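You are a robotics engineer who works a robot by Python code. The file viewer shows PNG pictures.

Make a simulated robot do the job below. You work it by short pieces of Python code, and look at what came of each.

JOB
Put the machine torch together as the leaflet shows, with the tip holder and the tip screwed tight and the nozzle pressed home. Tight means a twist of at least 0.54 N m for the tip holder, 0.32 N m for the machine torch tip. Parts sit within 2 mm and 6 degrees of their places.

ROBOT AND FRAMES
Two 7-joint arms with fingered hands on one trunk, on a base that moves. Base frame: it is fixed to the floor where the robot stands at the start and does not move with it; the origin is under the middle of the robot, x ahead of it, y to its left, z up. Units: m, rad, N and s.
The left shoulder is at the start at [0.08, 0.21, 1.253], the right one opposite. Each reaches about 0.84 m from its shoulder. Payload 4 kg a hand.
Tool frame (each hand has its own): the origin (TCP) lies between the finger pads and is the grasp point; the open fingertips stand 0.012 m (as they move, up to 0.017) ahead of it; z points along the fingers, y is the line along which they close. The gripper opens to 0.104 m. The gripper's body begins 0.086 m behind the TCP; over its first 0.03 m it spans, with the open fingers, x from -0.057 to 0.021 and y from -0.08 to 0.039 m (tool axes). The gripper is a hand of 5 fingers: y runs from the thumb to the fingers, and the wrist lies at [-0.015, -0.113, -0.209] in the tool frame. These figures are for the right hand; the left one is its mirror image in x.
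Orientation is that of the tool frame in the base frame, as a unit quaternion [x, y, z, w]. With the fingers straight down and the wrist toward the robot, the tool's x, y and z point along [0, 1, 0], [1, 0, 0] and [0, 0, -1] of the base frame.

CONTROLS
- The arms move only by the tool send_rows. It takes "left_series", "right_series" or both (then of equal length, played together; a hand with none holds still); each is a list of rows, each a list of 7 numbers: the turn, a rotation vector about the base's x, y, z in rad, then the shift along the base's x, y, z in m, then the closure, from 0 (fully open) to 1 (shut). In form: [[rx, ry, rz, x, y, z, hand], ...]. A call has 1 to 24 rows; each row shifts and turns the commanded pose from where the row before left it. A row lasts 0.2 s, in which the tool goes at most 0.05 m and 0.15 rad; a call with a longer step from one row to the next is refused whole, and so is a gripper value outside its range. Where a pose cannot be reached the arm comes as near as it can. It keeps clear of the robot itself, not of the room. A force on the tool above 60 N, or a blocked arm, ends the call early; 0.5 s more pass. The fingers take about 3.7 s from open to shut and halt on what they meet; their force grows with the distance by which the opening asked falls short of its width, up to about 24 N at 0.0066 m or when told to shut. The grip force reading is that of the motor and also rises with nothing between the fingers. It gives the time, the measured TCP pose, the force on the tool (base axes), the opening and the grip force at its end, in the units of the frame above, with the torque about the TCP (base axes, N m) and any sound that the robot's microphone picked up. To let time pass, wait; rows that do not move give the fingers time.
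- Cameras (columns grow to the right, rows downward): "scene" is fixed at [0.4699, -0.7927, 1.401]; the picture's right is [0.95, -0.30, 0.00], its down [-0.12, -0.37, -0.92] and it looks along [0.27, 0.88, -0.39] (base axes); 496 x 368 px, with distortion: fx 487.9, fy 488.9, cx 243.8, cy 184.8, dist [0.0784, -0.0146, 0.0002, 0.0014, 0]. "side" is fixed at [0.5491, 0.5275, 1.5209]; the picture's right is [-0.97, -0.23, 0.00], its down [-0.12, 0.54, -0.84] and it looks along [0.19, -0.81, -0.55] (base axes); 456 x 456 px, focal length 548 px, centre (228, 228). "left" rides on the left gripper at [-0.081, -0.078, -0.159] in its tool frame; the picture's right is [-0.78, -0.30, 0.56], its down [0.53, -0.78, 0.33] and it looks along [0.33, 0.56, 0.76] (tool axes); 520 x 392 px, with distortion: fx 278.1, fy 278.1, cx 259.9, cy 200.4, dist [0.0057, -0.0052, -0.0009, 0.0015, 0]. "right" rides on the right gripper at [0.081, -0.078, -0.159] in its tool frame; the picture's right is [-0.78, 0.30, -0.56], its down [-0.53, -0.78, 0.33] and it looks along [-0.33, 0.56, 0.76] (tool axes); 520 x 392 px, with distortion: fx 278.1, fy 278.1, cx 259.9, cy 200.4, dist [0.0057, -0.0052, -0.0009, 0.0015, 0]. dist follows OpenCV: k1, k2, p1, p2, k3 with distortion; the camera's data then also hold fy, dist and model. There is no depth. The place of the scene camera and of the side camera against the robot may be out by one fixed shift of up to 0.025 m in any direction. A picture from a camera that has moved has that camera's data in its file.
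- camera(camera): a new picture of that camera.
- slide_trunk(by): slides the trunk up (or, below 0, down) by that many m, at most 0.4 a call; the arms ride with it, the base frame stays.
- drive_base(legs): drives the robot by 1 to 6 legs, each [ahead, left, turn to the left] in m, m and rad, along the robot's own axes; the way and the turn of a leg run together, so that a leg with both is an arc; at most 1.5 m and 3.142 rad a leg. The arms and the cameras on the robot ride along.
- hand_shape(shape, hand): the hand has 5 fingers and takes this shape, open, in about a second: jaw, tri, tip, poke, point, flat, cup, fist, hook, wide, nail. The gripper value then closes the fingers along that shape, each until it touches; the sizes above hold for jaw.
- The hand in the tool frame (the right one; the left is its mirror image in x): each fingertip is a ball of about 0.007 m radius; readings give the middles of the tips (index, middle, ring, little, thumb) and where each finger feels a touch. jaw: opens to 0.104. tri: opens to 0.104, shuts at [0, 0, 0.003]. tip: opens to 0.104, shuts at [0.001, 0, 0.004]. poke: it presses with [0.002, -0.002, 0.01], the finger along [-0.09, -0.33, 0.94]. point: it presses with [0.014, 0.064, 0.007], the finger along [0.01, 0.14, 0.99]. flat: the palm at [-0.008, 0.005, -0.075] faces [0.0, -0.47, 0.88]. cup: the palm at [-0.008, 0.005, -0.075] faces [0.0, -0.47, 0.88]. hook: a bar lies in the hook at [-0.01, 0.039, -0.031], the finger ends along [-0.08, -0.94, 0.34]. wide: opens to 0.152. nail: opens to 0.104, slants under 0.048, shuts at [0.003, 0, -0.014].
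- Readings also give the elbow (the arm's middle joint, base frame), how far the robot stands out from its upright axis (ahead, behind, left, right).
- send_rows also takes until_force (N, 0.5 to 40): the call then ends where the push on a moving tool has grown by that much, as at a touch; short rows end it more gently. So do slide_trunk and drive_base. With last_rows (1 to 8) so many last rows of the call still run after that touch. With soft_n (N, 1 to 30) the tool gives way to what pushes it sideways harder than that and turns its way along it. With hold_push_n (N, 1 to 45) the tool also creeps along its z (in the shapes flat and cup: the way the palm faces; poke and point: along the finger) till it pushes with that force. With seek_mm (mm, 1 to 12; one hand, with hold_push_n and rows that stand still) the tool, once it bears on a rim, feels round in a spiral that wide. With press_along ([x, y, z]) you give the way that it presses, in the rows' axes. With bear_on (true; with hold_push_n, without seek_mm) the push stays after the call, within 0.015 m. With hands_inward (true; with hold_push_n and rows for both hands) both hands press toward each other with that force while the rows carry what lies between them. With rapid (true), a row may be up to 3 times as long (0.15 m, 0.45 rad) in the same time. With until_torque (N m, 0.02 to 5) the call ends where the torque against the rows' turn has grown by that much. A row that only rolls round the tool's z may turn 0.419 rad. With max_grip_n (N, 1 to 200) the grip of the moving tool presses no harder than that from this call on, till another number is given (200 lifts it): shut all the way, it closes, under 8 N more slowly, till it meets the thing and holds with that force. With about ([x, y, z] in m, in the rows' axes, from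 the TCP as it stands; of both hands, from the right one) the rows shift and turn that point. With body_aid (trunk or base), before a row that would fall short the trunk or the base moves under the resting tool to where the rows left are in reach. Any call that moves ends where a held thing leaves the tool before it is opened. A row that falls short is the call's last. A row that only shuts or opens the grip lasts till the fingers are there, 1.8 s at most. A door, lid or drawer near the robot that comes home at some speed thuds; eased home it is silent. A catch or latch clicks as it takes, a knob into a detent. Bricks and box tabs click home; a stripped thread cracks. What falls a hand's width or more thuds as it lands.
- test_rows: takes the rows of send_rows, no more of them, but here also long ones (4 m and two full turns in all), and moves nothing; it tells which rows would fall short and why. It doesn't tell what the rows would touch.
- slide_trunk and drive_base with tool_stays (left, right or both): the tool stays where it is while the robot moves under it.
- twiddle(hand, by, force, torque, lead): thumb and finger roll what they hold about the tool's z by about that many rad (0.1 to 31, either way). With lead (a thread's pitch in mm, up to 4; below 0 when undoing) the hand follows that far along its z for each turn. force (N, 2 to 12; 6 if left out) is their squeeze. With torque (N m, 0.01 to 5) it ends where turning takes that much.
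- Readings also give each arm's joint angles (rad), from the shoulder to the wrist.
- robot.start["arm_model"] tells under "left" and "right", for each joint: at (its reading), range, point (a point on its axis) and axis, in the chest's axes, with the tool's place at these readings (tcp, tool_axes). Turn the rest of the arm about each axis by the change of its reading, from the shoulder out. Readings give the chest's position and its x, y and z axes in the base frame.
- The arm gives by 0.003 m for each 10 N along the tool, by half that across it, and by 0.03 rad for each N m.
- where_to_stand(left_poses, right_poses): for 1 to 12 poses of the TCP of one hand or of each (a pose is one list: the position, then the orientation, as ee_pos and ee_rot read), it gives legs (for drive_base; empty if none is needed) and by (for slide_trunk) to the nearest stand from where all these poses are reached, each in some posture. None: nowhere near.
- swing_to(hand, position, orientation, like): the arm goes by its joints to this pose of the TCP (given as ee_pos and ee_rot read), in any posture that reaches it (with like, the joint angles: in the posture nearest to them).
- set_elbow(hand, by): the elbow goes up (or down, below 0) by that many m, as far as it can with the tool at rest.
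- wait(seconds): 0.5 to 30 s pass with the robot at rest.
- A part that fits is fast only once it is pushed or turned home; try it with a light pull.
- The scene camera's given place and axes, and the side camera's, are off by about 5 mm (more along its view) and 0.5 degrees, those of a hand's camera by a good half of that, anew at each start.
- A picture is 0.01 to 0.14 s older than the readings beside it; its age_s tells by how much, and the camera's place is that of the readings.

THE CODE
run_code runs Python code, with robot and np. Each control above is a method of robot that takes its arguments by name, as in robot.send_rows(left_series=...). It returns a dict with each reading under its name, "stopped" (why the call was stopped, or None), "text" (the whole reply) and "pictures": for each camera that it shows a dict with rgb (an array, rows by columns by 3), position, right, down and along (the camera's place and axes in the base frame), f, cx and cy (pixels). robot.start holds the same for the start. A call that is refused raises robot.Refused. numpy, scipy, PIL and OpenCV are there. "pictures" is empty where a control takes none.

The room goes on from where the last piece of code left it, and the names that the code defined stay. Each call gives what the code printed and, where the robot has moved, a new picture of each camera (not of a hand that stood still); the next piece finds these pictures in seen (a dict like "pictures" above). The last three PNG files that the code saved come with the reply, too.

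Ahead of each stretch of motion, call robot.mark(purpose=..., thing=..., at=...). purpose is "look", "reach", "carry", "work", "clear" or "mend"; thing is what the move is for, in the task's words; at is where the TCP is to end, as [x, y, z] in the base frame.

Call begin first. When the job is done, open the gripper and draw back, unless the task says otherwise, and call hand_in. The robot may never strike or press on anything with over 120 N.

Request:
begin()

```text
The code runs in /workdir/runs/start0.
t: 0.0
left_ee_pos: [0.5818, 0.127, 1.1774]
left_ee_rot: [0.707, 0.707, -0.001, -0.002]
left_ft_force: [-0.2, -0.1, 0.2]
left_torque: [-0.02, 0.0, 0.02]
left_finger_gap: 0.1036
left_finger_force: 0.2
left_shape: jaw
left_fingertips: [[-0.0057, 0.0571, 0.0032], [0.011, 0.0581, 0.0041], [0.0284, 0.0602, 0.0001], [0.0425, 0.0571, -0.019], [0.0009, -0.0581, 0.0018]]
left_joint angles: [-0.262, 1.166, 0.126, 1.491, -0.241, -1.995, -0.002]
left_elbow: [0.3359, 0.1372, 1.117]
right_ee_pos: [0.4545, -0.3376, 1.2304]
right_ee_rot: [0.707, 0.707, 0.0, -0.001]
right_ft_force: [0.0, 0.2, 1.2]
right_torque: [-0.01, 0.02, 0.0]
right_finger_gap: 0.1036
right_finger_force: 0.0
right_shape: jaw
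right_fingertips: [[0.0056, 0.0575, 0.0039], [-0.0119, 0.0589, 0.004], [-0.028, 0.059, -0.0003], [-0.0433, 0.057, -0.0189], [0.0002, -0.0586, 0.002]]
right_joint angles: [1.019, 1.403, -0.562, 1.773, 1.154, -2.014, 0.368]
right_elbow: [0.2223, -0.4648, 1.1849]
trunk travel left (down, up): [-0.628, 0.212]
robot x, y, heading: [-0.002, -0.0015, -0.005]
stands out: [0.658, 0.27, 0.288, 0.539]
chest position: [0.0044, -0.0023, 1.2533]
chest axes: [[1.0, 0.0, -0.0028], [0.0, 1.0, 0.0011], [0.0028, -0.0011, 1.0]]
at 0 s; pictures: scene, right, left, side
```

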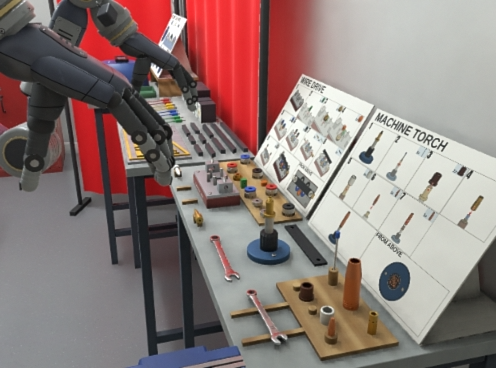

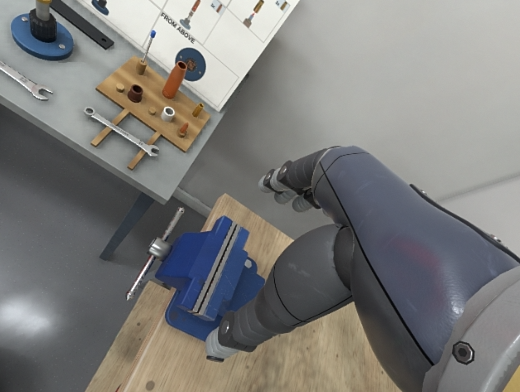

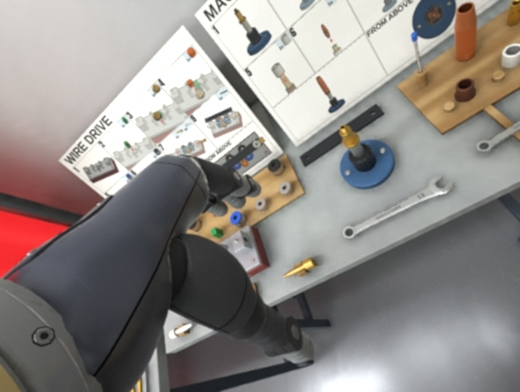

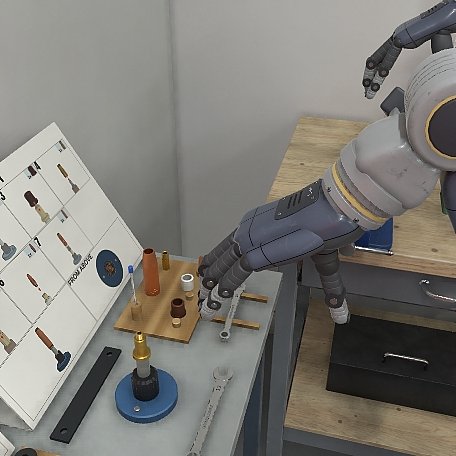

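```python
from PIL import Image
import cv2, json
print(robot.start.keys())
P=robot.start['pictures']
for k,v in P.items():
    print(k,{a:(b if a!='rgb' else b.shape) for a,b in v.items()})
def crop(p,box,s,name):
    im=Image.fromarray(p['rgb']).crop(box)
    im=im.resize((int(im.width*s),int(im.height*s)),Image.LANCZOS); im.save(name)
crop(P['scene'],(300,90,496,350),5,'a.png')
crop(P['scene'],(180,160,420,368),5,'b.png')
crop(P['left'],(190,0,520,200),4,'c.png')
print(robot.start['arm_model'])
```

```text
dict_keys(['stopped', 'text', 't', 'left_ee_pos', 'left_ee_rot', 'left_ft_force', 'left_torque', 'left_finger_gap', 'left_finger_force', 'left_shape', 'left_fingertips', 'left_joint angles', 'left_elbow', 'right_ee_pos', 'right_ee_rot', 'right_ft_force', 'right_torque', 'right_finger_gap', 'right_finger_force', 'right_shape', 'right_fingertips', 'right_joint angles', 'right_elbow', 'trunk travel left (down, up)', 'robot x, y, heading', 'stands out', 'chest position', 'chest axes', 'pictures', 'arm_model'])
scene {'position': array([ 0.4699, -0.7927,  1.401 ]), 'right': array([ 0.9544, -0.2987,  0.    ]), 'down': array([-0.1167, -0.373 , -0.9204]), 'along': array([ 0.2749,  0.8784, -0.3909]), 'f': 487.9, 'cx': 243.8, 'cy': 184.8, 'fy': 488.9, 'dist': array([ 0.0784, -0.0146,  0.0002,  0.0014,  0.    ]), 'model': 'radial', 'age_s': 0.096, 'rgb': (368, 496, 3)}
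right {'position': array([ 0.3755, -0.2578,  1.3906]), 'right': array([ 0.2971, -0.7772,  0.5548]), 'down': array([-0.7771, -0.5345, -0.3325]), 'along': array([ 0.555 , -0.3324, -0.7626]), 'f': 278.1, 'cx': 259.9, 'cy': 200.4, 'fy': 278.1, 'dist': array([ 0.0057, -0.0052, -0.0009,  0.0015,  0.    ]), 'model': 'radial', 'age_s': 0.046, 'rgb': (392, 520, 3)}
left {'position': array([0.5033, 0.0465, 1.3379]), 'right': array([-0.2974, -0.7759, -0.5564]), 'down': array([-0.7772,  0.5351, -0.3309]), 'along': array([ 0.5545,  0.3341, -0.7622]), 'f': 278.1, 'cx': 259.9, 'cy': 200.4, 'fy': 278.1, 'dist': array([ 0.0057, -0.0052, -0.0009,  0.0015,  0.    ]), 'model': 'radial', 'age_s': 0.045, 'rgb': (392, 520, 3)}
side {'position': array([0.5491, 0.5275, 1.5209]), 'right': array([-0.9743, -0.2251,  0.    ]), 'down': array([-0.1238,  0.536 , -0.8351]), 'along': array([ 0.188 , -0.8137, -0.5501]), 'f': 547.6, 'cx': 228.0, 'cy': 228.0, 'age_s': 0.064, 'rgb': (456, 456, 3)}
{'left': {'at': [-0.26128, 1.1664, 0.12531, 1.49138, -0.24103, -1.99543, -0.00122], 'range': [[-1.8675, 1.8675], [-1.15192, 2.16421], [-2.56563, 2.56563], [0.03491, 2.56563], [-2.86234, 2.86234], [-2.00713, 2.00713], [-3.00197, 3.00197]], 'point': [[0.0762, 0.2115, 0.0701], [0.0764, 0.2114, 0.0001], [0.1565, 0.19, -0.0351], [0.3351, 0.1396, -0.1354], [0.3637, 0.1445, -0.0417], [0.4608, 0.1449, 0.1376], [0.5032, 0.1449, 0.0819]], 'axis': [[-0.0028, 0.0011, 1.0], [-0.2583, -0.9661, 0.0003], [-0.8892, 0.2379, 0.3907], [-0.2091, -0.9711, 0.1154], [-0.4762, -0.002, -0.8794], [0.0008, -1.0, 0.0018], [-0.605, 0.0009, 0.7962]], 'slides': [False, False, False, False, False, False, False], 'tcp': [0.5751, 0.1297, -0.0711], 'tool_axes': [[0.0001, 1.0, -0.0011], [1.0, -0.0001, 0.004], [0.004, -0.0011, -1.0]]}, 'right': {'at':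 [1.01857, 1.4029, -0.56252, 1.77343, 1.15314, -2.01446, 0.36844], 'range': [[-1.8675, 1.8675], [-1.15192, 2.16421], [-2.56563, 2.56563], [0.03491, 2.56563], [-2.86234, 2.86234], [-2.00713, 2.00713], [-3.00197, 3.00197]], 'point': [[0.0762, -0.2085, 0.0705], [0.0764, -0.2086, 0.0005], [0.123, -0.2842, -0.0143], [0.2212, -0.4637, -0.0656], [0.2484, -0.4166, 0.016], [0.3322, -0.3501, 0.1897], [0.3746, -0.3502, 0.134]], 'axis': [[0.0028, -0.0011, -1.0], [-0.8514, -0.5246, -0.0018], [0.5176, -0.8396, -0.1647], [-0.675, -0.519, 0.5244], [0.4108, 0.326, 0.8514], [0.2864, -0.9328, 0.219], [0.6054, -0.001, -0.7959]], 'slides': [False, False, False, False, False, False, False], 'tcp': [0.4466, -0.3353, -0.019], 'tool_axes': [[0.0003, 1.0, -0.001], [1.0, -0.0003, 0.0045], [0.0045, -0.001, -1.0]]}}
at 0 s; pictures: a.png, b.png, c.png
```

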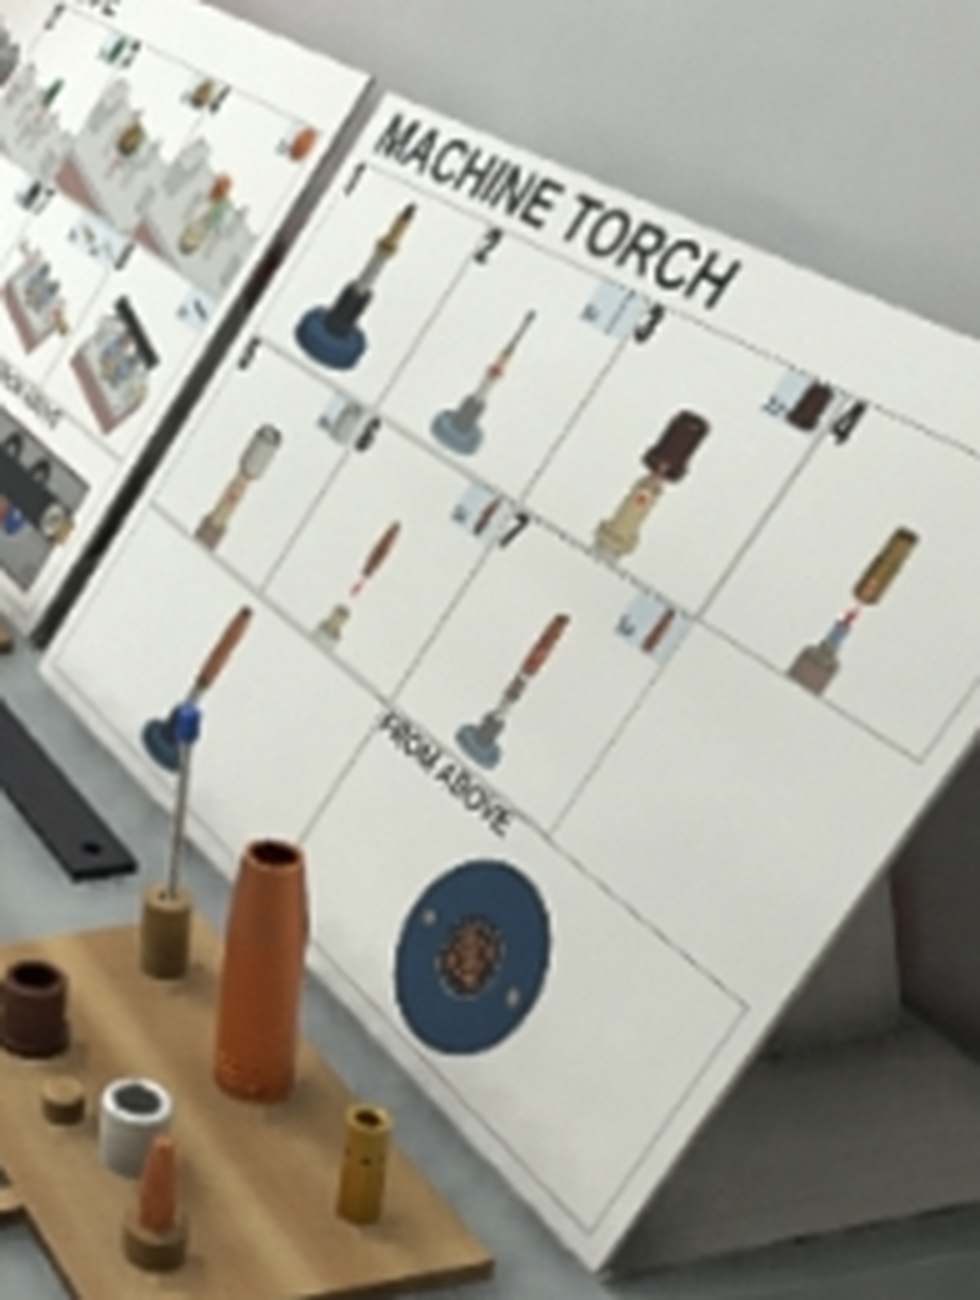

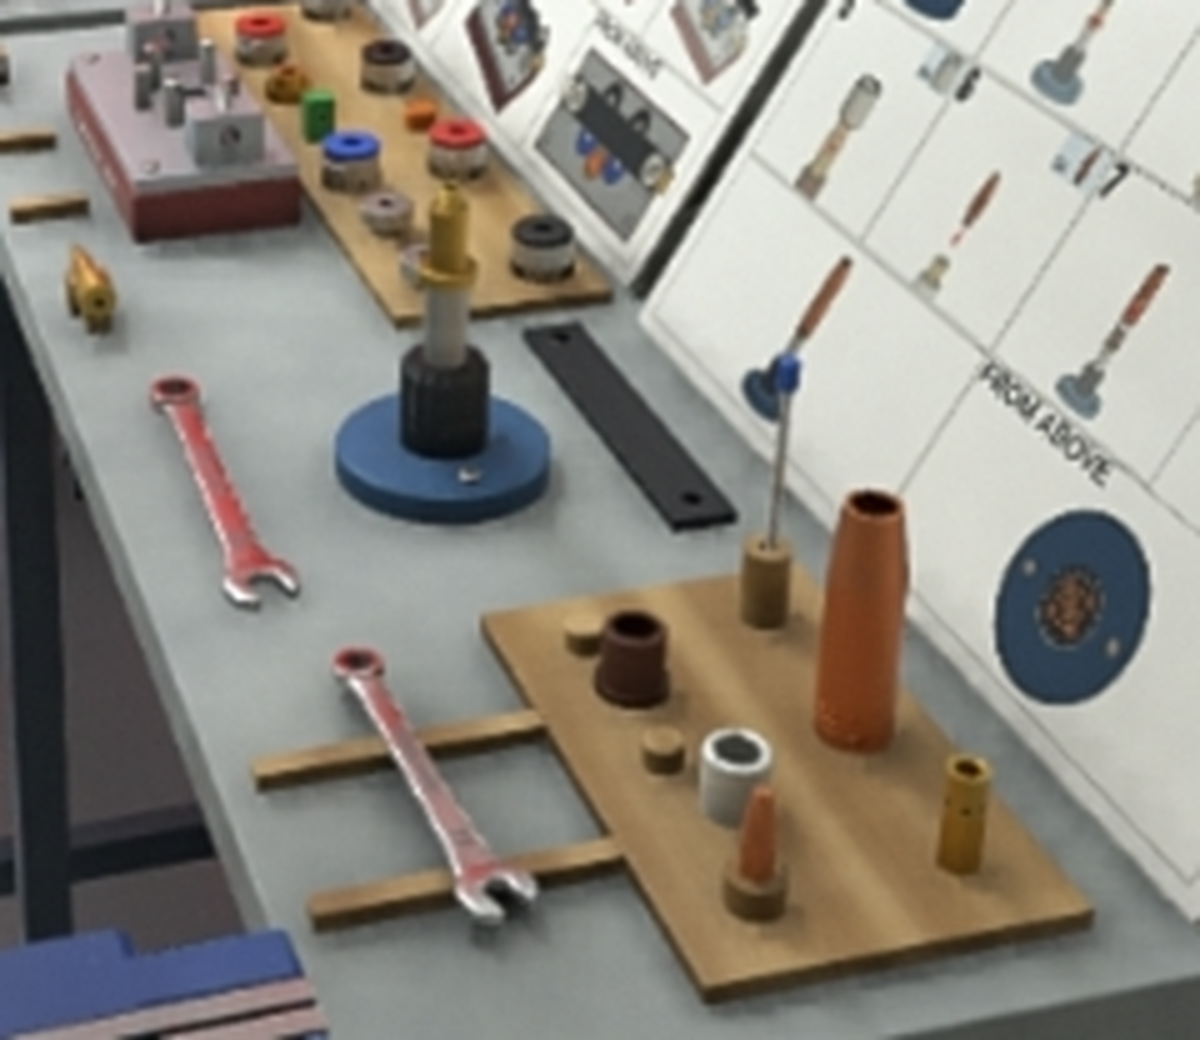

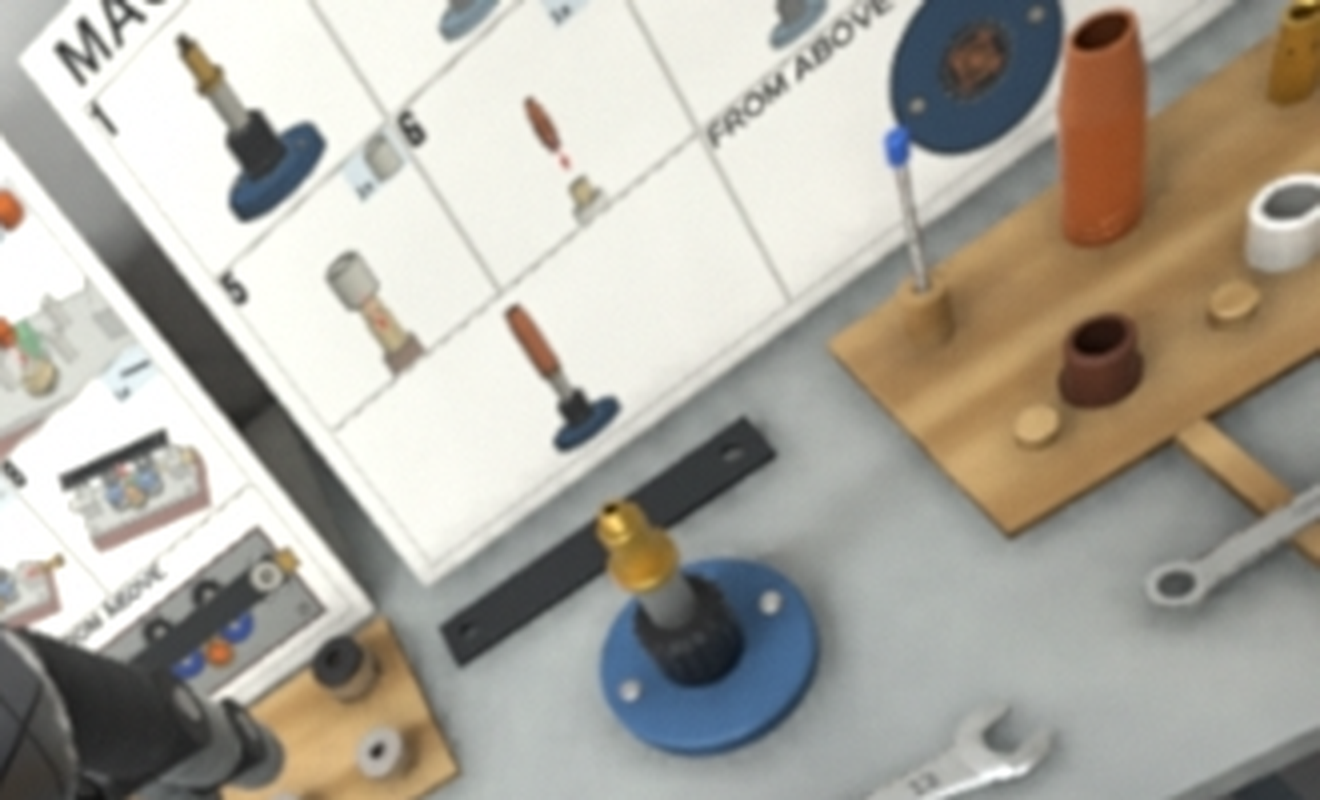

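```python
def cam(name,n=1):
    ps=[robot.camera(camera=name)['pictures'][name] for i in range(n)]
    p=dict(ps[-1]); p['rgb']=np.clip(np.mean([q['rgb'].astype(float) for q in ps],0)+.5,0,255).astype(np.uint8)
    return p
import time
t=time.time()
P0={k:cam(k,8) for k in ['scene','side','left','right']}
print(time.time()-t)
crop(P0['side'],(90,230,290,440),6,'a.png')
crop(P0['right'],(0,0,240,190),5.5,'b.png')
crop(P0['side'],(0,120,150,430),4.5,'c.png')
print(robot.camera(camera='side')['text'])
```

```text
8.902565479278564
taken
at 0 s; pictures: a.png, b.png, c.png
```

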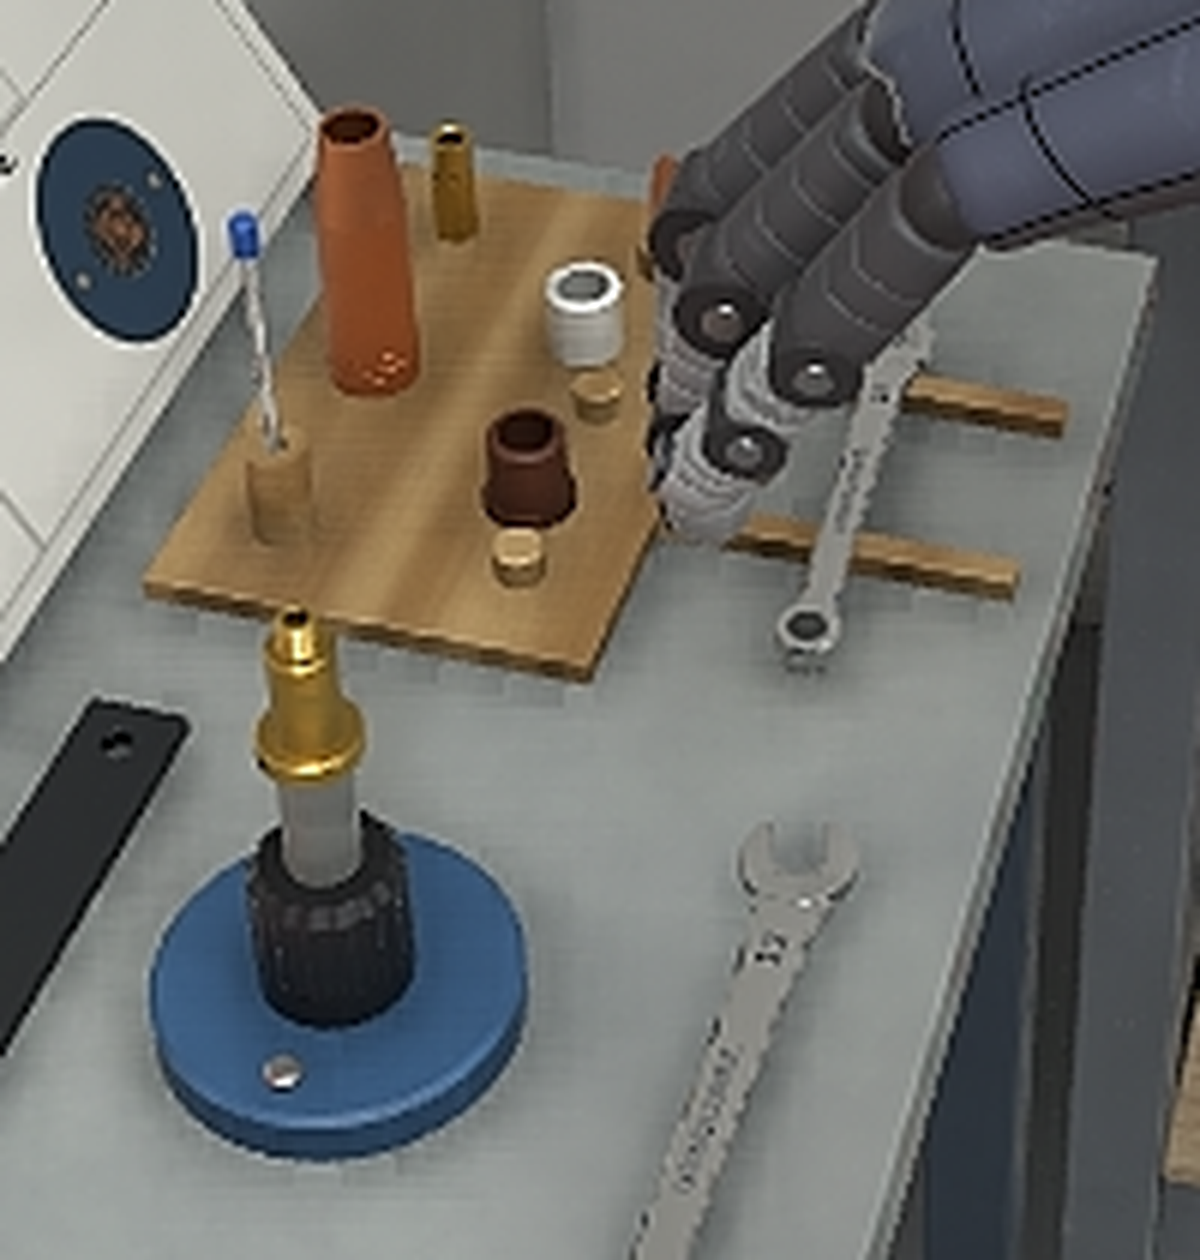

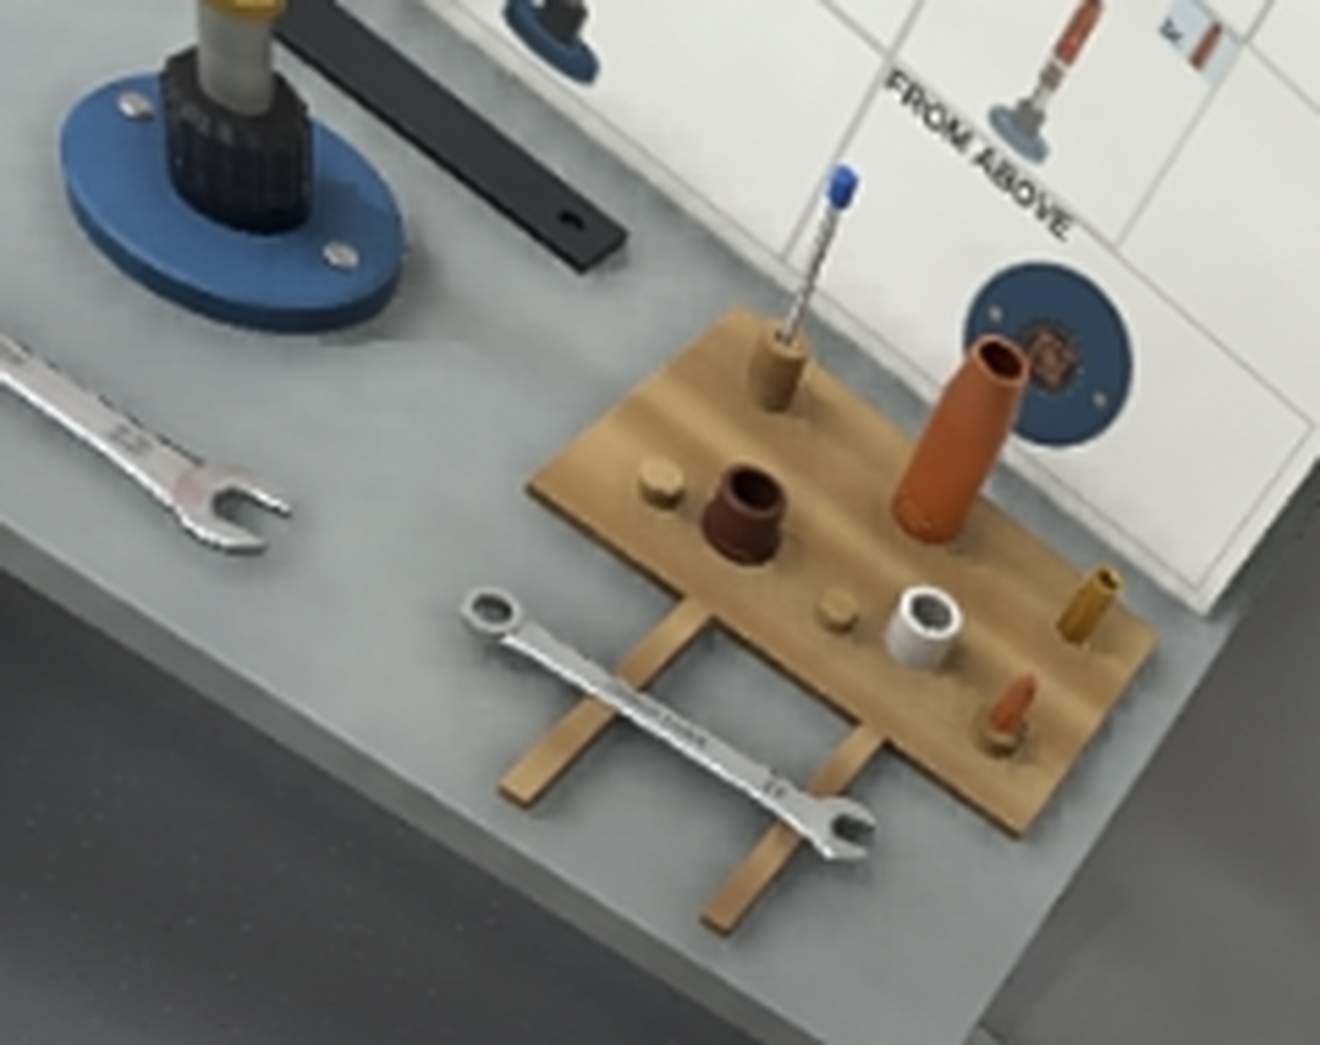

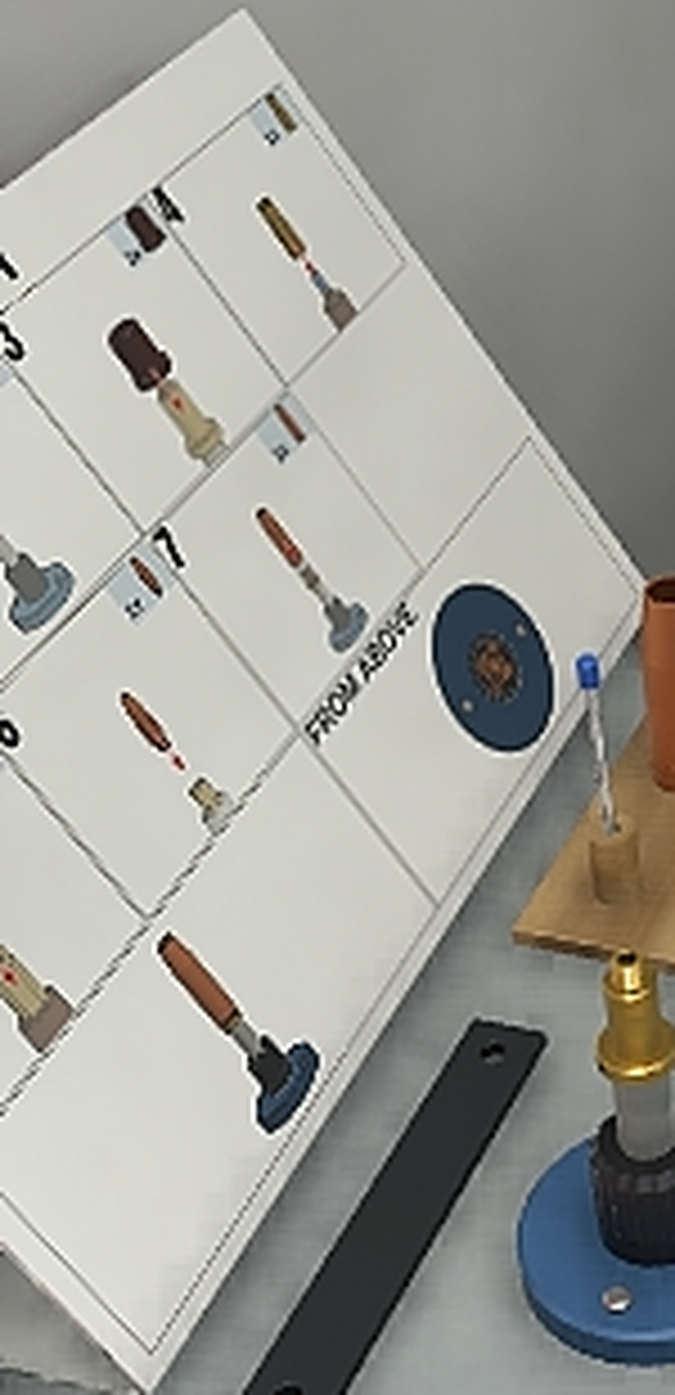

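```python
from scipy.spatial.transform import Rotation as Rot
from scipy.optimize import least_squares
np.set_printoptions(precision=4,suppress=True,linewidth=150)
def camR(p):
    R=np.array([p['right'],p['down'],p['along']]); u,s,vt=np.linalg.svd(R); return u@vt
def proj(p,X,corr=None):
    X=np.atleast_2d(np.array(X,float)); R=camR(p)
    c=(X-p['position'])@R.T
    if corr is not None: c=Rot.from_rotvec(corr[:3]).apply(c-corr[3:6])
    x=c[:,0]/c[:,2]; y=c[:,1]/c[:,2]
    d=p.get('dist',np.zeros(5)); r2=x*x+y*y
    k=1+d[0]*r2+d[1]*r2**2+d[4]*r2**3
    xd=x*k+2*d[2]*x*y+d[3]*(r2+2*x*x); yd=y*k+d[2]*(r2+2*y*y)+2*d[3]*x*y
    return np.c_[p['f']*xd+p['cx'],p.get('fy',p['f'])*yd+p['cy']]
def ray(p,uv,corr=None):
    K=np.array([[p['f'],0,p['cx']],[0,p.get('fy',p['f']),p['cy']],[0,0,1]])
    xy=cv2.undistortPoints(np.array([[uv]],float),K,np.array(p.get('dist',np.zeros(5)),float))[0,0]
    d=np.r_[xy,1.]; o=np.zeros(3)
    if corr is not None: d=Rot.from_rotvec(corr[:3]).inv().apply(d); o=corr[3:6]
    R=camR(p); d=R.T@d
    return p['position']+R.T@o,d/np.linalg.norm(d)
raw={'side':((90,230),6,dict(neck=(295,617),cap=(243,235),lst=(279,443),noz=(352,126),hold=(451,135),white=(583,284),brown=(525,432),cFL=(590,663),cBL=(145,580),p1=(518,545),p2=(597,388),s1=(282,1072),ring=(808,625))),
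'right':((0,0),5.5,dict(cap=(842,187),lst=(786,340),noz=(998,359),hold=(1106,579),white=(930,610),brown=(756,489),tip=(1030,678),cFL=(528,484),cBL=(742,303),cBR=(1160,632),cFR=(1020,830),p1=(661,474),p2=(839,604),s1=(134,104),s2=(340,256),ring=(491,608))),
'left':((190,0),4,dict(neck=(614,512),cap=(897,147),lst=(924,290),noz=(1103,30),white=(1292,198),brown=(1101,335),cFL=(1010,528),cBL=(830,345),p1=(1037,423),p2=(1234,298),s1=(630,690),s2=(770,601),ring=(1177,584))),
'scene':((180,160),5,dict(neck=(449,186),cap=(788,373),lst=(768,545),noz=(875,502),hold=(968,766),white=(736,748),brown=(635,626),tip=(763,790),cFL=(483,617),cFR=(706,988),cBR=(1093,908),p1=(585,625),p2=(663,740),s2=(469,474),ring=(358,660)))}
OBS=[]
for c,(o,s,d) in raw.items():
    for k,uv in d.items(): OBS.append((c,P0[c],k,np.array(o)+np.array(uv)/s-0.5))
cams=['scene','side','left','right']
def bundle(OBS,verbose=True):
    names=sorted({o[2] for o in OBS})
    def unpack(x): return {c:x[6*i:6*i+6] for i,c in enumerate(cams)},{n:x[24+3*i:27+3*i] for i,n in enumerate(names)}
    def res(x):
        C,X=unpack(x); r=[]
        for c,p,k,uv in OBS: r+=list((proj(p,X[k],C[c])[0]-uv)/0.4)
        for c in cams:
            h=c in('left','right')
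            r+=list(C[c][:3]/(0.004 if h else 0.007))+list(C[c][3:]/(0.0025 if h else 0.015))
        return np.array(r)
    x0=np.r_[np.zeros(24),np.tile([0.75,-0.1,0.9],len(names))]
    s=least_squares(res,x0); C,X=unpack(s.x)
    cov=np.linalg.inv(s.jac.T@s.jac); sd=np.sqrt(np.diag(cov))
    if verbose:
        for c in cams: print(c,C[c])
        for i,n in enumerate(names): print(n,X[n],sd[24+3*i:27+3*i])
        print('rms',np.sqrt(np.mean(s.fun[:2*len(OBS)]**2))*0.4)
        for j,o in enumerate(OBS):
            e=s.fun[2*j:2*j+2]*.4
            if np.linalg.norm(e)>0.8: print('out',o[0],o[2],e)
    return C,X
C,X=bundle(OBS)
```

```text
scene [-0.0013  0.0013  0.0012 -0.0125 -0.0036  0.0041]
side [-0.0061  0.0025  0.0025  0.0173  0.0041  0.0058]
left [ 0.      0.0029 -0.0027 -0.0012  0.0006  0.0002]
right [ 0.0025 -0.0015  0.0005  0.0012  0.0002  0.001 ]
brown [ 0.774  -0.1381  0.916 ] [0.0041 0.0023 0.0052]
cBL [ 0.8668 -0.0836  0.89  ] [0.005  0.0024 0.0056]
cBR [ 0.862  -0.28    0.8917] [0.005  0.0031 0.0055]
cFL [ 0.7399 -0.0811  0.8896] [0.0038 0.0023 0.0054]
cFR [ 0.7354 -0.2765  0.8903] [0.0038 0.0029 0.0055]
cap [ 0.8395 -0.1129  0.991 ] [0.0046 0.0023 0.0045]
hold [ 0.833  -0.2508  0.9281] [0.0046 0.0028 0.0051]
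lst [ 0.8364 -0.1121  0.9206] [0.0047 0.0023 0.0052]
neck [0.7667 0.0343 1.008 ] [0.004  0.0026 0.0044]
noz [ 0.8353 -0.1811  0.9798] [0.0046 0.0024 0.0046]
p1 [ 0.7678 -0.1099  0.8996] [0.004  0.0023 0.0053]
p2 [ 0.7661 -0.1794  0.9001] [0.004  0.0024 0.0053]
ring [ 0.6849 -0.1023  0.896 ] [0.0033 0.0022 0.0053]
s1 [0.7677 0.0675 0.8974] [0.0041 0.0029 0.0055]
s2 [0.7662 0.0014 0.8976] [0.0041 0.0026 0.0055]
tip [ 0.7646 -0.2489  0.9327] [0.0041 0.0027 0.0051]
white [ 0.7782 -0.2066  0.9145] [0.0041 0.0025 0.0052]
rms 0.18665662363505087
at 0 s; pictures: none, as the robot has not moved
```

```python
def onz(c,p,uv,z):
    o,d=ray(p,uv,C[c]); return o+d*(z-o[2])/d[2]
def tri(obs):
    A=np.zeros((3,3)); b=np.zeros(3); rs=[]
    for c,p,uv in obs:
        o,d=ray(p,uv,C[c]); M=np.eye(3)-np.outer(d,d); A+=M; b+=M@o; rs.append((o,M))
    x=np.linalg.solve(A,b); return x,[round(float(np.linalg.norm(M@(x-o))),4) for o,M in rs]
print('table edge',onz('right',P0['right'],(0,95),.885),onz('right',P0['right'],(166,198),.885),onz('left',P0['left'],(270,305),.885))
print('leaflet bottom',onz('right',P0['right'],(219,111),.888),onz('left',P0['left'],(297,146),.888))
print('leaflet top right',tri([('side',P0['side'],(54,122)),('right',P0['right'],(300,0))]))
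print('leaflet top left',tri([('scene',P0['scene'],(377,108)),('left',P0['left'],(195,15))]))
print('spanner12',onz('left',P0['left'],(349,232),.888),onz('left',P0['left'],(443,185),.888))
print('spanner10',onz('right',P0['right'],(89,110),.895),onz('right',P0['right'],(154,150),.895))
print('vice',tri([('scene',P0['scene'],(237,346)),('right',P0['right'],(222,216))]))
q=[0.7071,0.7071,0,0]
poses=[list(X[k])+q for k in ['cap','brown','hold','white','tip','noz','neck']]+[[0.7667,0.0343,1.13]+q,[0.84,-0.113,1.12]+q]
print(robot.where_to_stand(right_poses=poses)['text'])
crop(P0['left'],(140,200,460,392),4,'a.png')
crop(P0['scene'],(310,295,390,355),14,'b.png')
crop(P0['right'],(135,95,215,165),14,'c.png')
```

```text
table edge [0.6248 0.0005 0.885 ] [ 0.6214 -0.2954  0.885 ] [0.6298 0.3036 0.885 ]
leaflet bottom [ 0.8931 -0.2926  0.888 ] [0.8931 0.1228 0.888 ]
leaflet top right (array([ 1.0382, -0.2959,  1.1398]), [0.0049, 0.0049])
leaflet top left (array([1.0424, 0.1233, 1.1432]), [0.0009, 0.0009])
spanner12 [0.6747 0.1169 0.888 ] [ 0.6667 -0.0334  0.888 ]
spanner10 [ 0.6859 -0.1022  0.895 ] [ 0.6911 -0.2279  0.895 ]
vice (array([ 0.5788, -0.3694,  1.0254]), [0.0024, 0.0024])
legs: [[0.225, 0.0, 0.0]]
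by: 0.0
at 0 s; pictures: scene, side, a.png, b.png, c.png
```

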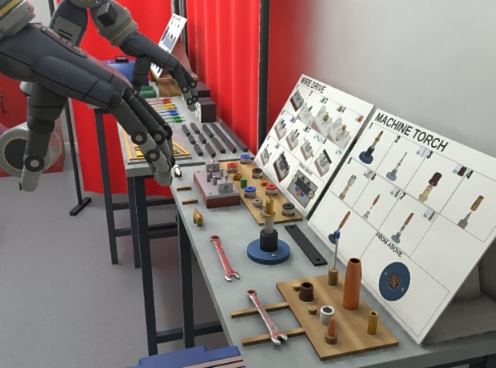

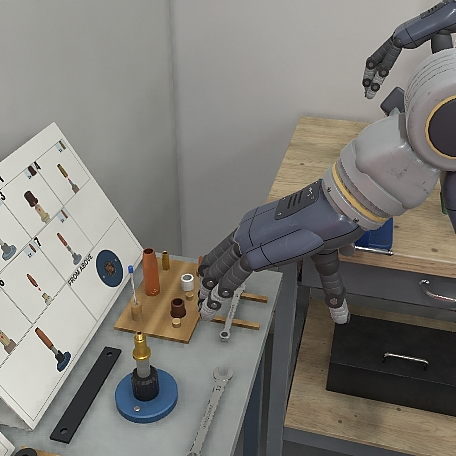

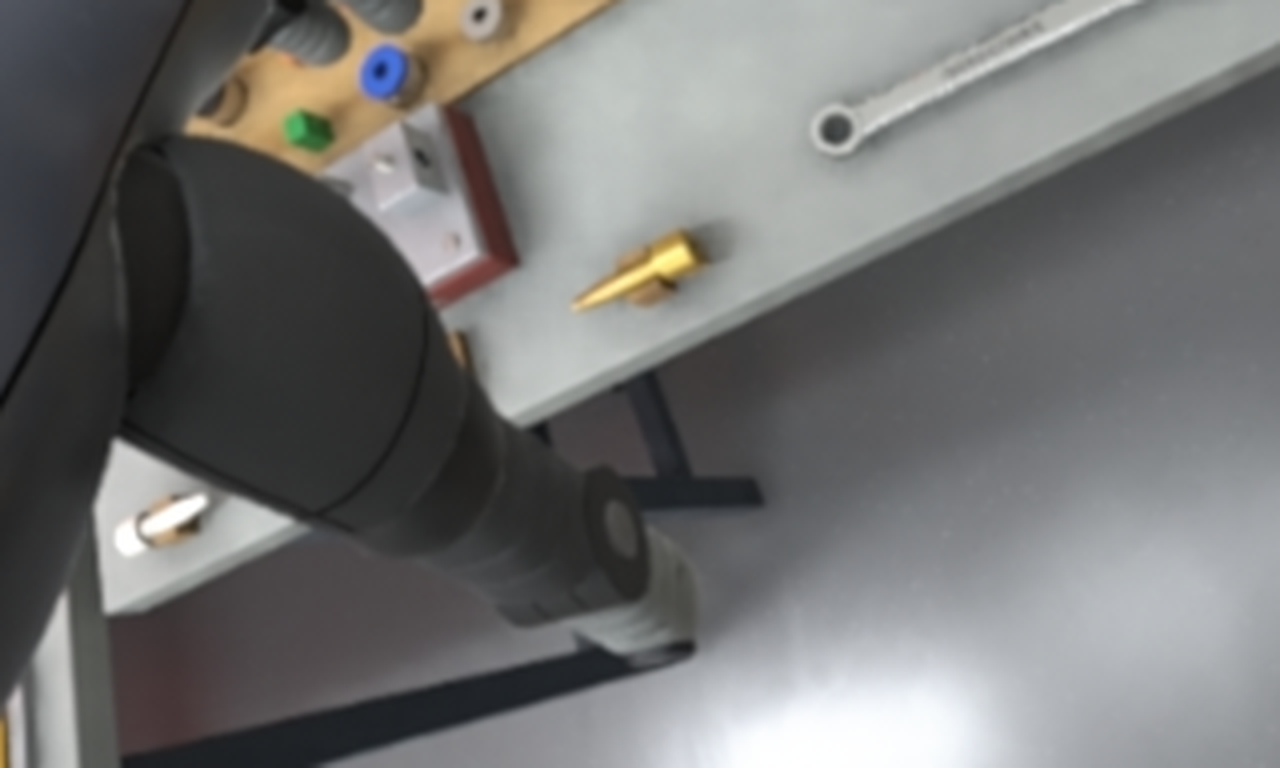

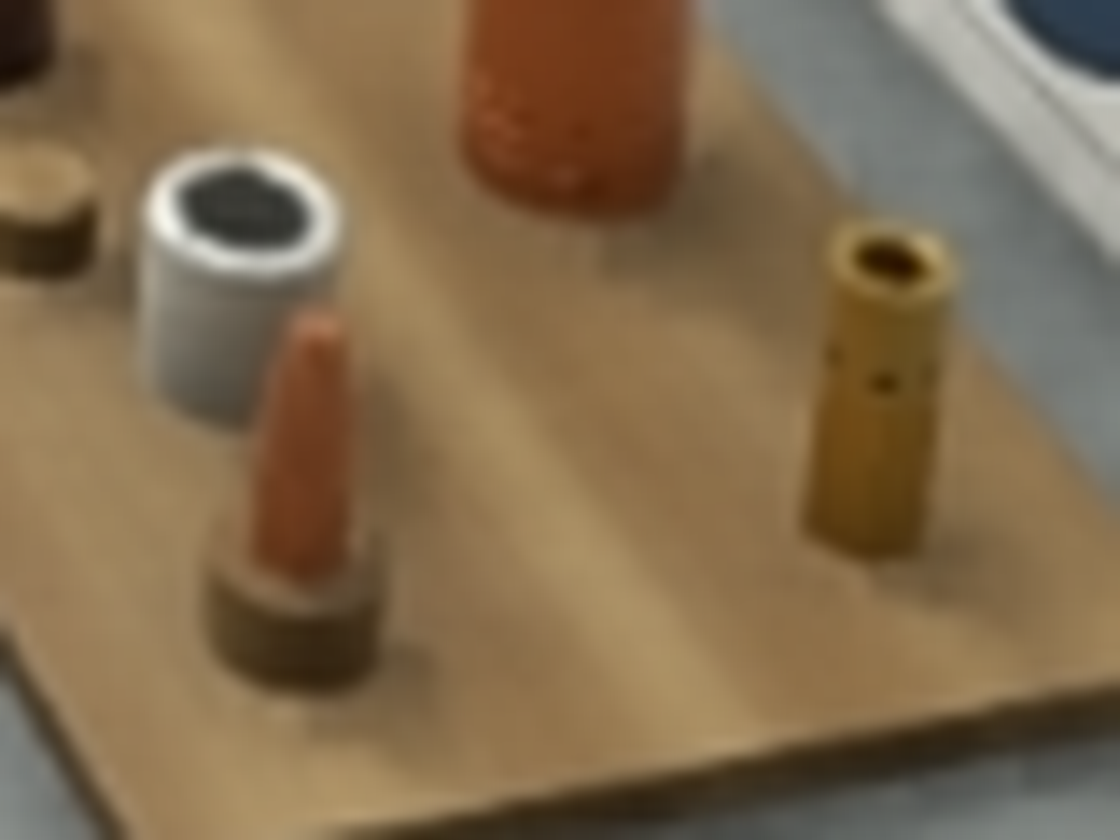

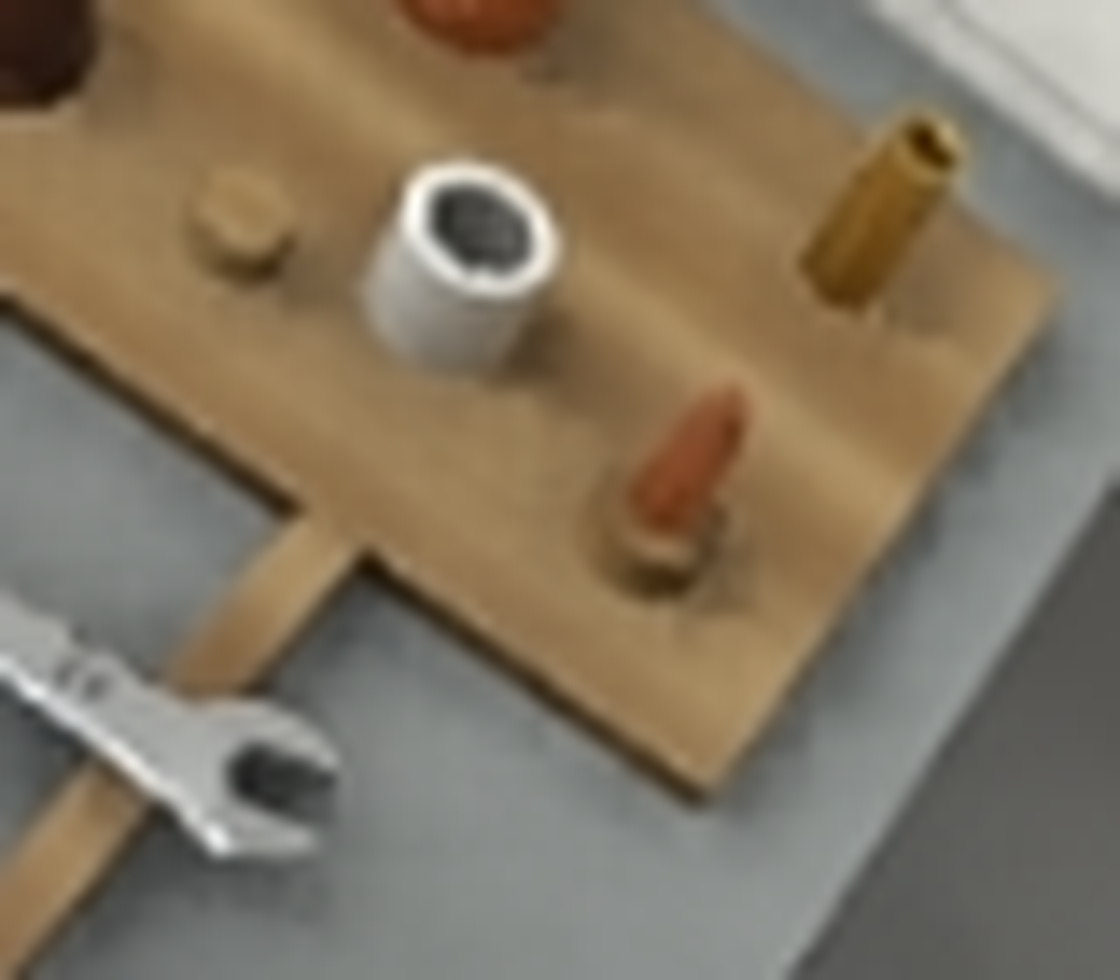

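```python
AM=robot.start['arm_model']
def fk(side,q,chest):
    m=AM[side]; R=np.eye(3); t=np.zeros(3); pts=[]
    for i in range(7):
        a=np.array(m['axis'][i]); a/=np.linalg.norm(a); p=np.array(m['point'][i])
        pts.append(R@p+t+chest)
        Ri=Rot.from_rotvec(a*(q[i]-m['at'][i])).as_matrix()
        t=R@(p-Ri@p)+t; R=R@Ri
    return R@np.array(m['tcp'])+t+chest, R@np.array(m['tool_axes']).T, pts
RD=np.array([[0,1,0],[1,0,0],[0,0,-1.]]).T
def Rz(a): return Rot.from_rotvec([0,0,a]).as_matrix()
def Ry(a): return Rot.from_rotvec([0,a,0]).as_matrix()
def Rx(a): return Rot.from_rotvec([a,0,0]).as_matrix()
def ik(side,p,R,chest,q0=None):
    rg=np.array(AM[side]['range']); mid=rg.mean(1); half=(rg[:,1]-rg[:,0])/2
    if q0 is None: q0=np.array(AM[side]['at'])
    def f(q):
        pp,RR,_=fk(side,q,chest)
        return np.r_[(pp-p)*1000,Rot.from_matrix(RR@R.T).as_rotvec()*300,((q-mid)/half)**3]
    s=least_squares(f,np.clip(q0,rg[:,0]+.01,rg[:,1]-.01),bounds=(rg[:,0],rg[:,1]),max_nfev=150)
    return s.x,np.linalg.norm(s.fun[:6]),np.min(half-abs(s.x-mid)),fk(side,s.x,chest)[2][3]
print('bench edge',onz('right',P0['right'],(222,194),.9),onz('right',P0['right'],(85,390),.9))
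print('floor px',proj(P0['left'],[[0.5,0.4,0],[0.3,0.4,0],[0.5,0,0]]))
for ch in ([0.2,0.1,1.253],[0.2,0.1,1.35],[0.23,0.1,1.35]):
    print(ch)
    for p,y in [((0.833,-0.251,0.92),0),((0.767,0.034,1.13),0),((0.767,0.034,1.04),0.7),((0.767,0.034,1.04),-0.7),((0.67,0.04,0.89),0),((0.69,-0.165,0.9),0)]:
        q,e,m,el=ik('right',np.array(p),Rz(y)@RD,np.array(ch))
        print('  ',p,y,np.round(q,2),round(e,2),round(m,2),el)
```

```text
bench edge [ 0.6896 -0.3871  0.9   ] [ 0.3154 -0.336   0.9   ]
floor px [[375.6361 355.8708]
 [404.374  414.7352]
 [477.6557 317.1678]]
[0.2, 0.1, 1.253]
   (0.833, -0.251, 0.92) 0 [ 0.82  0.94 -0.98  1.12  0.72 -1.08  0.05] 0.0 0.93 [ 0.4262 -0.2925  1.0687]
   (0.767, 0.034, 1.13) 0 [ 0.43  1.63 -1.33  1.52  1.05 -1.5   1.05] 0.0 0.5 [ 0.5411 -0.2505  1.2673]
   (0.767, 0.034, 1.04) 0.7 [ 0.56  1.3  -1.28  1.47  1.18 -1.18  0.14] 0.0 0.82 [ 0.5101 -0.2775  1.1682]
   (0.767, 0.034, 1.04) -0.7 [ 0.19  1.64 -1.68  1.35  1.05 -1.66  1.85] 0.0 0.34 [ 0.5662 -0.1849  1.2785]
   (0.67, 0.04, 0.89) 0 [ 0.21  0.29 -0.78  1.78 -0.15 -1.44  0.58] 0.0 0.56 [ 0.3443 -0.138   0.9621]
   (0.69, -0.165, 0.9) 0 [ 0.73  0.27 -0.59  1.8   0.22 -1.38 -0.08] 0.0 0.63 [ 0.3165 -0.1592  0.9598]
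[0.2, 0.1, 1.35]
   (0.833, -0.251, 0.92) 0 [ 0.65  0.74 -0.67  0.92  0.54 -0.91 -0.17] 0.0 0.89 [ 0.4207 -0.2345  1.1187]
   (0.767, 0.034, 1.13) 0 [ 0.45  1.42 -1.46  1.56  0.85 -1.38  1.12] 0.0 0.63 [ 0.5349 -0.2552  1.3047]
   (0.767, 0.034, 1.04) 0.7 [ 0.56  1.02 -1.28  1.42  0.96 -1.09  0.03] 0.0 0.92 [ 0.481  -0.2582  1.1887]
   (0.767, 0.034, 1.04) -0.7 [ 0.19  1.26 -1.54  1.29  0.64 -1.67  1.79] 0.0 0.34 [ 0.5537 -0.1813  1.2597]
   (0.67, 0.04, 0.89) 0 [ 0.2   0.14 -0.73  1.56 -0.25 -1.11  0.6 ] 0.0 0.89 [ 0.3018 -0.1275  1.0515]
   (0.69, -0.165, 0.9) 0 [ 0.45  0.11 -0.24  1.59  0.17 -1.07 -0.24] 0.0 0.94 [ 0.288  -0.1193  1.0502]
[0.23, 0.1, 1.35]
   (0.833, -0.251, 0.92) 0 [ 0.69  0.62 -0.6   1.08  0.46 -0.98 -0.21] 0.0 1.03 [ 0.4241 -0.2204  1.0974]
   (0.767, 0.034, 1.13) 0 [ 0.49  1.45 -1.51  1.68  0.86 -1.41  1.22] 0.0 0.6 [ 0.5602 -0.2658  1.3142]
   (0.767, 0.034, 1.04) 0.7 [ 0.63  0.99 -1.34  1.55  0.92 -1.11  0.1 ] 0.0 0.9 [ 0.4965 -0.2713  1.1838]
   (0.767, 0.034, 1.04) -0.7 [ 0.21  1.42 -1.76  1.42  0.85 -1.62  1.99] 0.0 0.39 [ 0.5933 -0.1887  1.3095]
   (0.67, 0.04, 0.89) 0 [-0.24  0.02 -0.26  1.65 -0.32 -1.11  0.56] 0.0 0.9 [ 0.296  -0.1169  1.0501]
   (0.69, -0.165, 0.9) 0 [ 0.29  0.01 -0.03  1.69  0.18 -1.08 -0.29] 0.0 0.88 [ 0.2915 -0.1049  1.0502]
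at 0 s; pictures: none, as the robot has not moved
```

```python
robot.mark(purpose='reach',thing='machine torch parts',at=[0.655,-0.238,1.31])
r=robot.drive_base(legs=[[0.2,0.1,0]]); print(r['stopped'])
r=robot.slide_trunk(by=0.08); print(r['text'])
LAST=r
P1={k:cam(k,6) for k in ['scene','side','left','right']}
crop(P1['right'],(0,0,330,260),4,'a.png')
crop(P1['left'],(200,0,520,392),3.3,'b.png')
```

```text
None
t: 4.0
left_ee_pos: [0.783, 0.2264, 1.2583]
left_ee_rot: [0.707, 0.707, -0.001, -0.002]
left_ft_force: [0.2, 0.2, -0.9]
left_torque: [0.0, 0.01, -0.01]
left_finger_gap: 0.1036
left_finger_force: 0.1
left_shape: jaw
left_fingertips: [[-0.0057, 0.0571, 0.0032], [0.011, 0.0581, 0.0041], [0.0284, 0.0602, 0.0001], [0.0425, 0.0571, -0.019], [0.0009, -0.0581, 0.0018]]
left_joint angles: [-0.262, 1.166, 0.126, 1.491, -0.241, -1.993, -0.003]
left_elbow: [0.541, 0.238, 1.1922]
right_ee_pos: [0.6548, -0.2399, 1.31]
right_ee_rot: [0.707, 0.707, 0.0, -0.001]
right_ft_force: [0.2, -0.9, 0.4]
right_torque: [0.01, 0.04, -0.02]
right_finger_gap: 0.1036
right_finger_force: 0.0
right_shape: jaw
right_fingertips: [[0.0056, 0.0575, 0.0039], [-0.0119, 0.0589, 0.004], [-0.028, 0.059, -0.0003], [-0.0433, 0.057, -0.0189], [0.0002, -0.0586, 0.002]]
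right_joint angles: [1.018, 1.403, -0.564, 1.773, 1.154, -2.014, 0.37]
right_elbow: [0.4268, -0.3648, 1.2645]
trunk travel left (down, up): [-0.708, 0.132]
robot x, y, heading: [0.1998, 0.1027, -0.0]
stands out: [0.658, 0.27, 0.288, 0.539]
chest position: [0.2049, 0.0972, 1.3332]
chest axes: [[1.0, 0.001, -0.0027], [-0.001, 1.0, 0.0011], [0.0027, -0.0011, 1.0]]
at 4 s; pictures: scene, right, left, side, a.png, b.png
```

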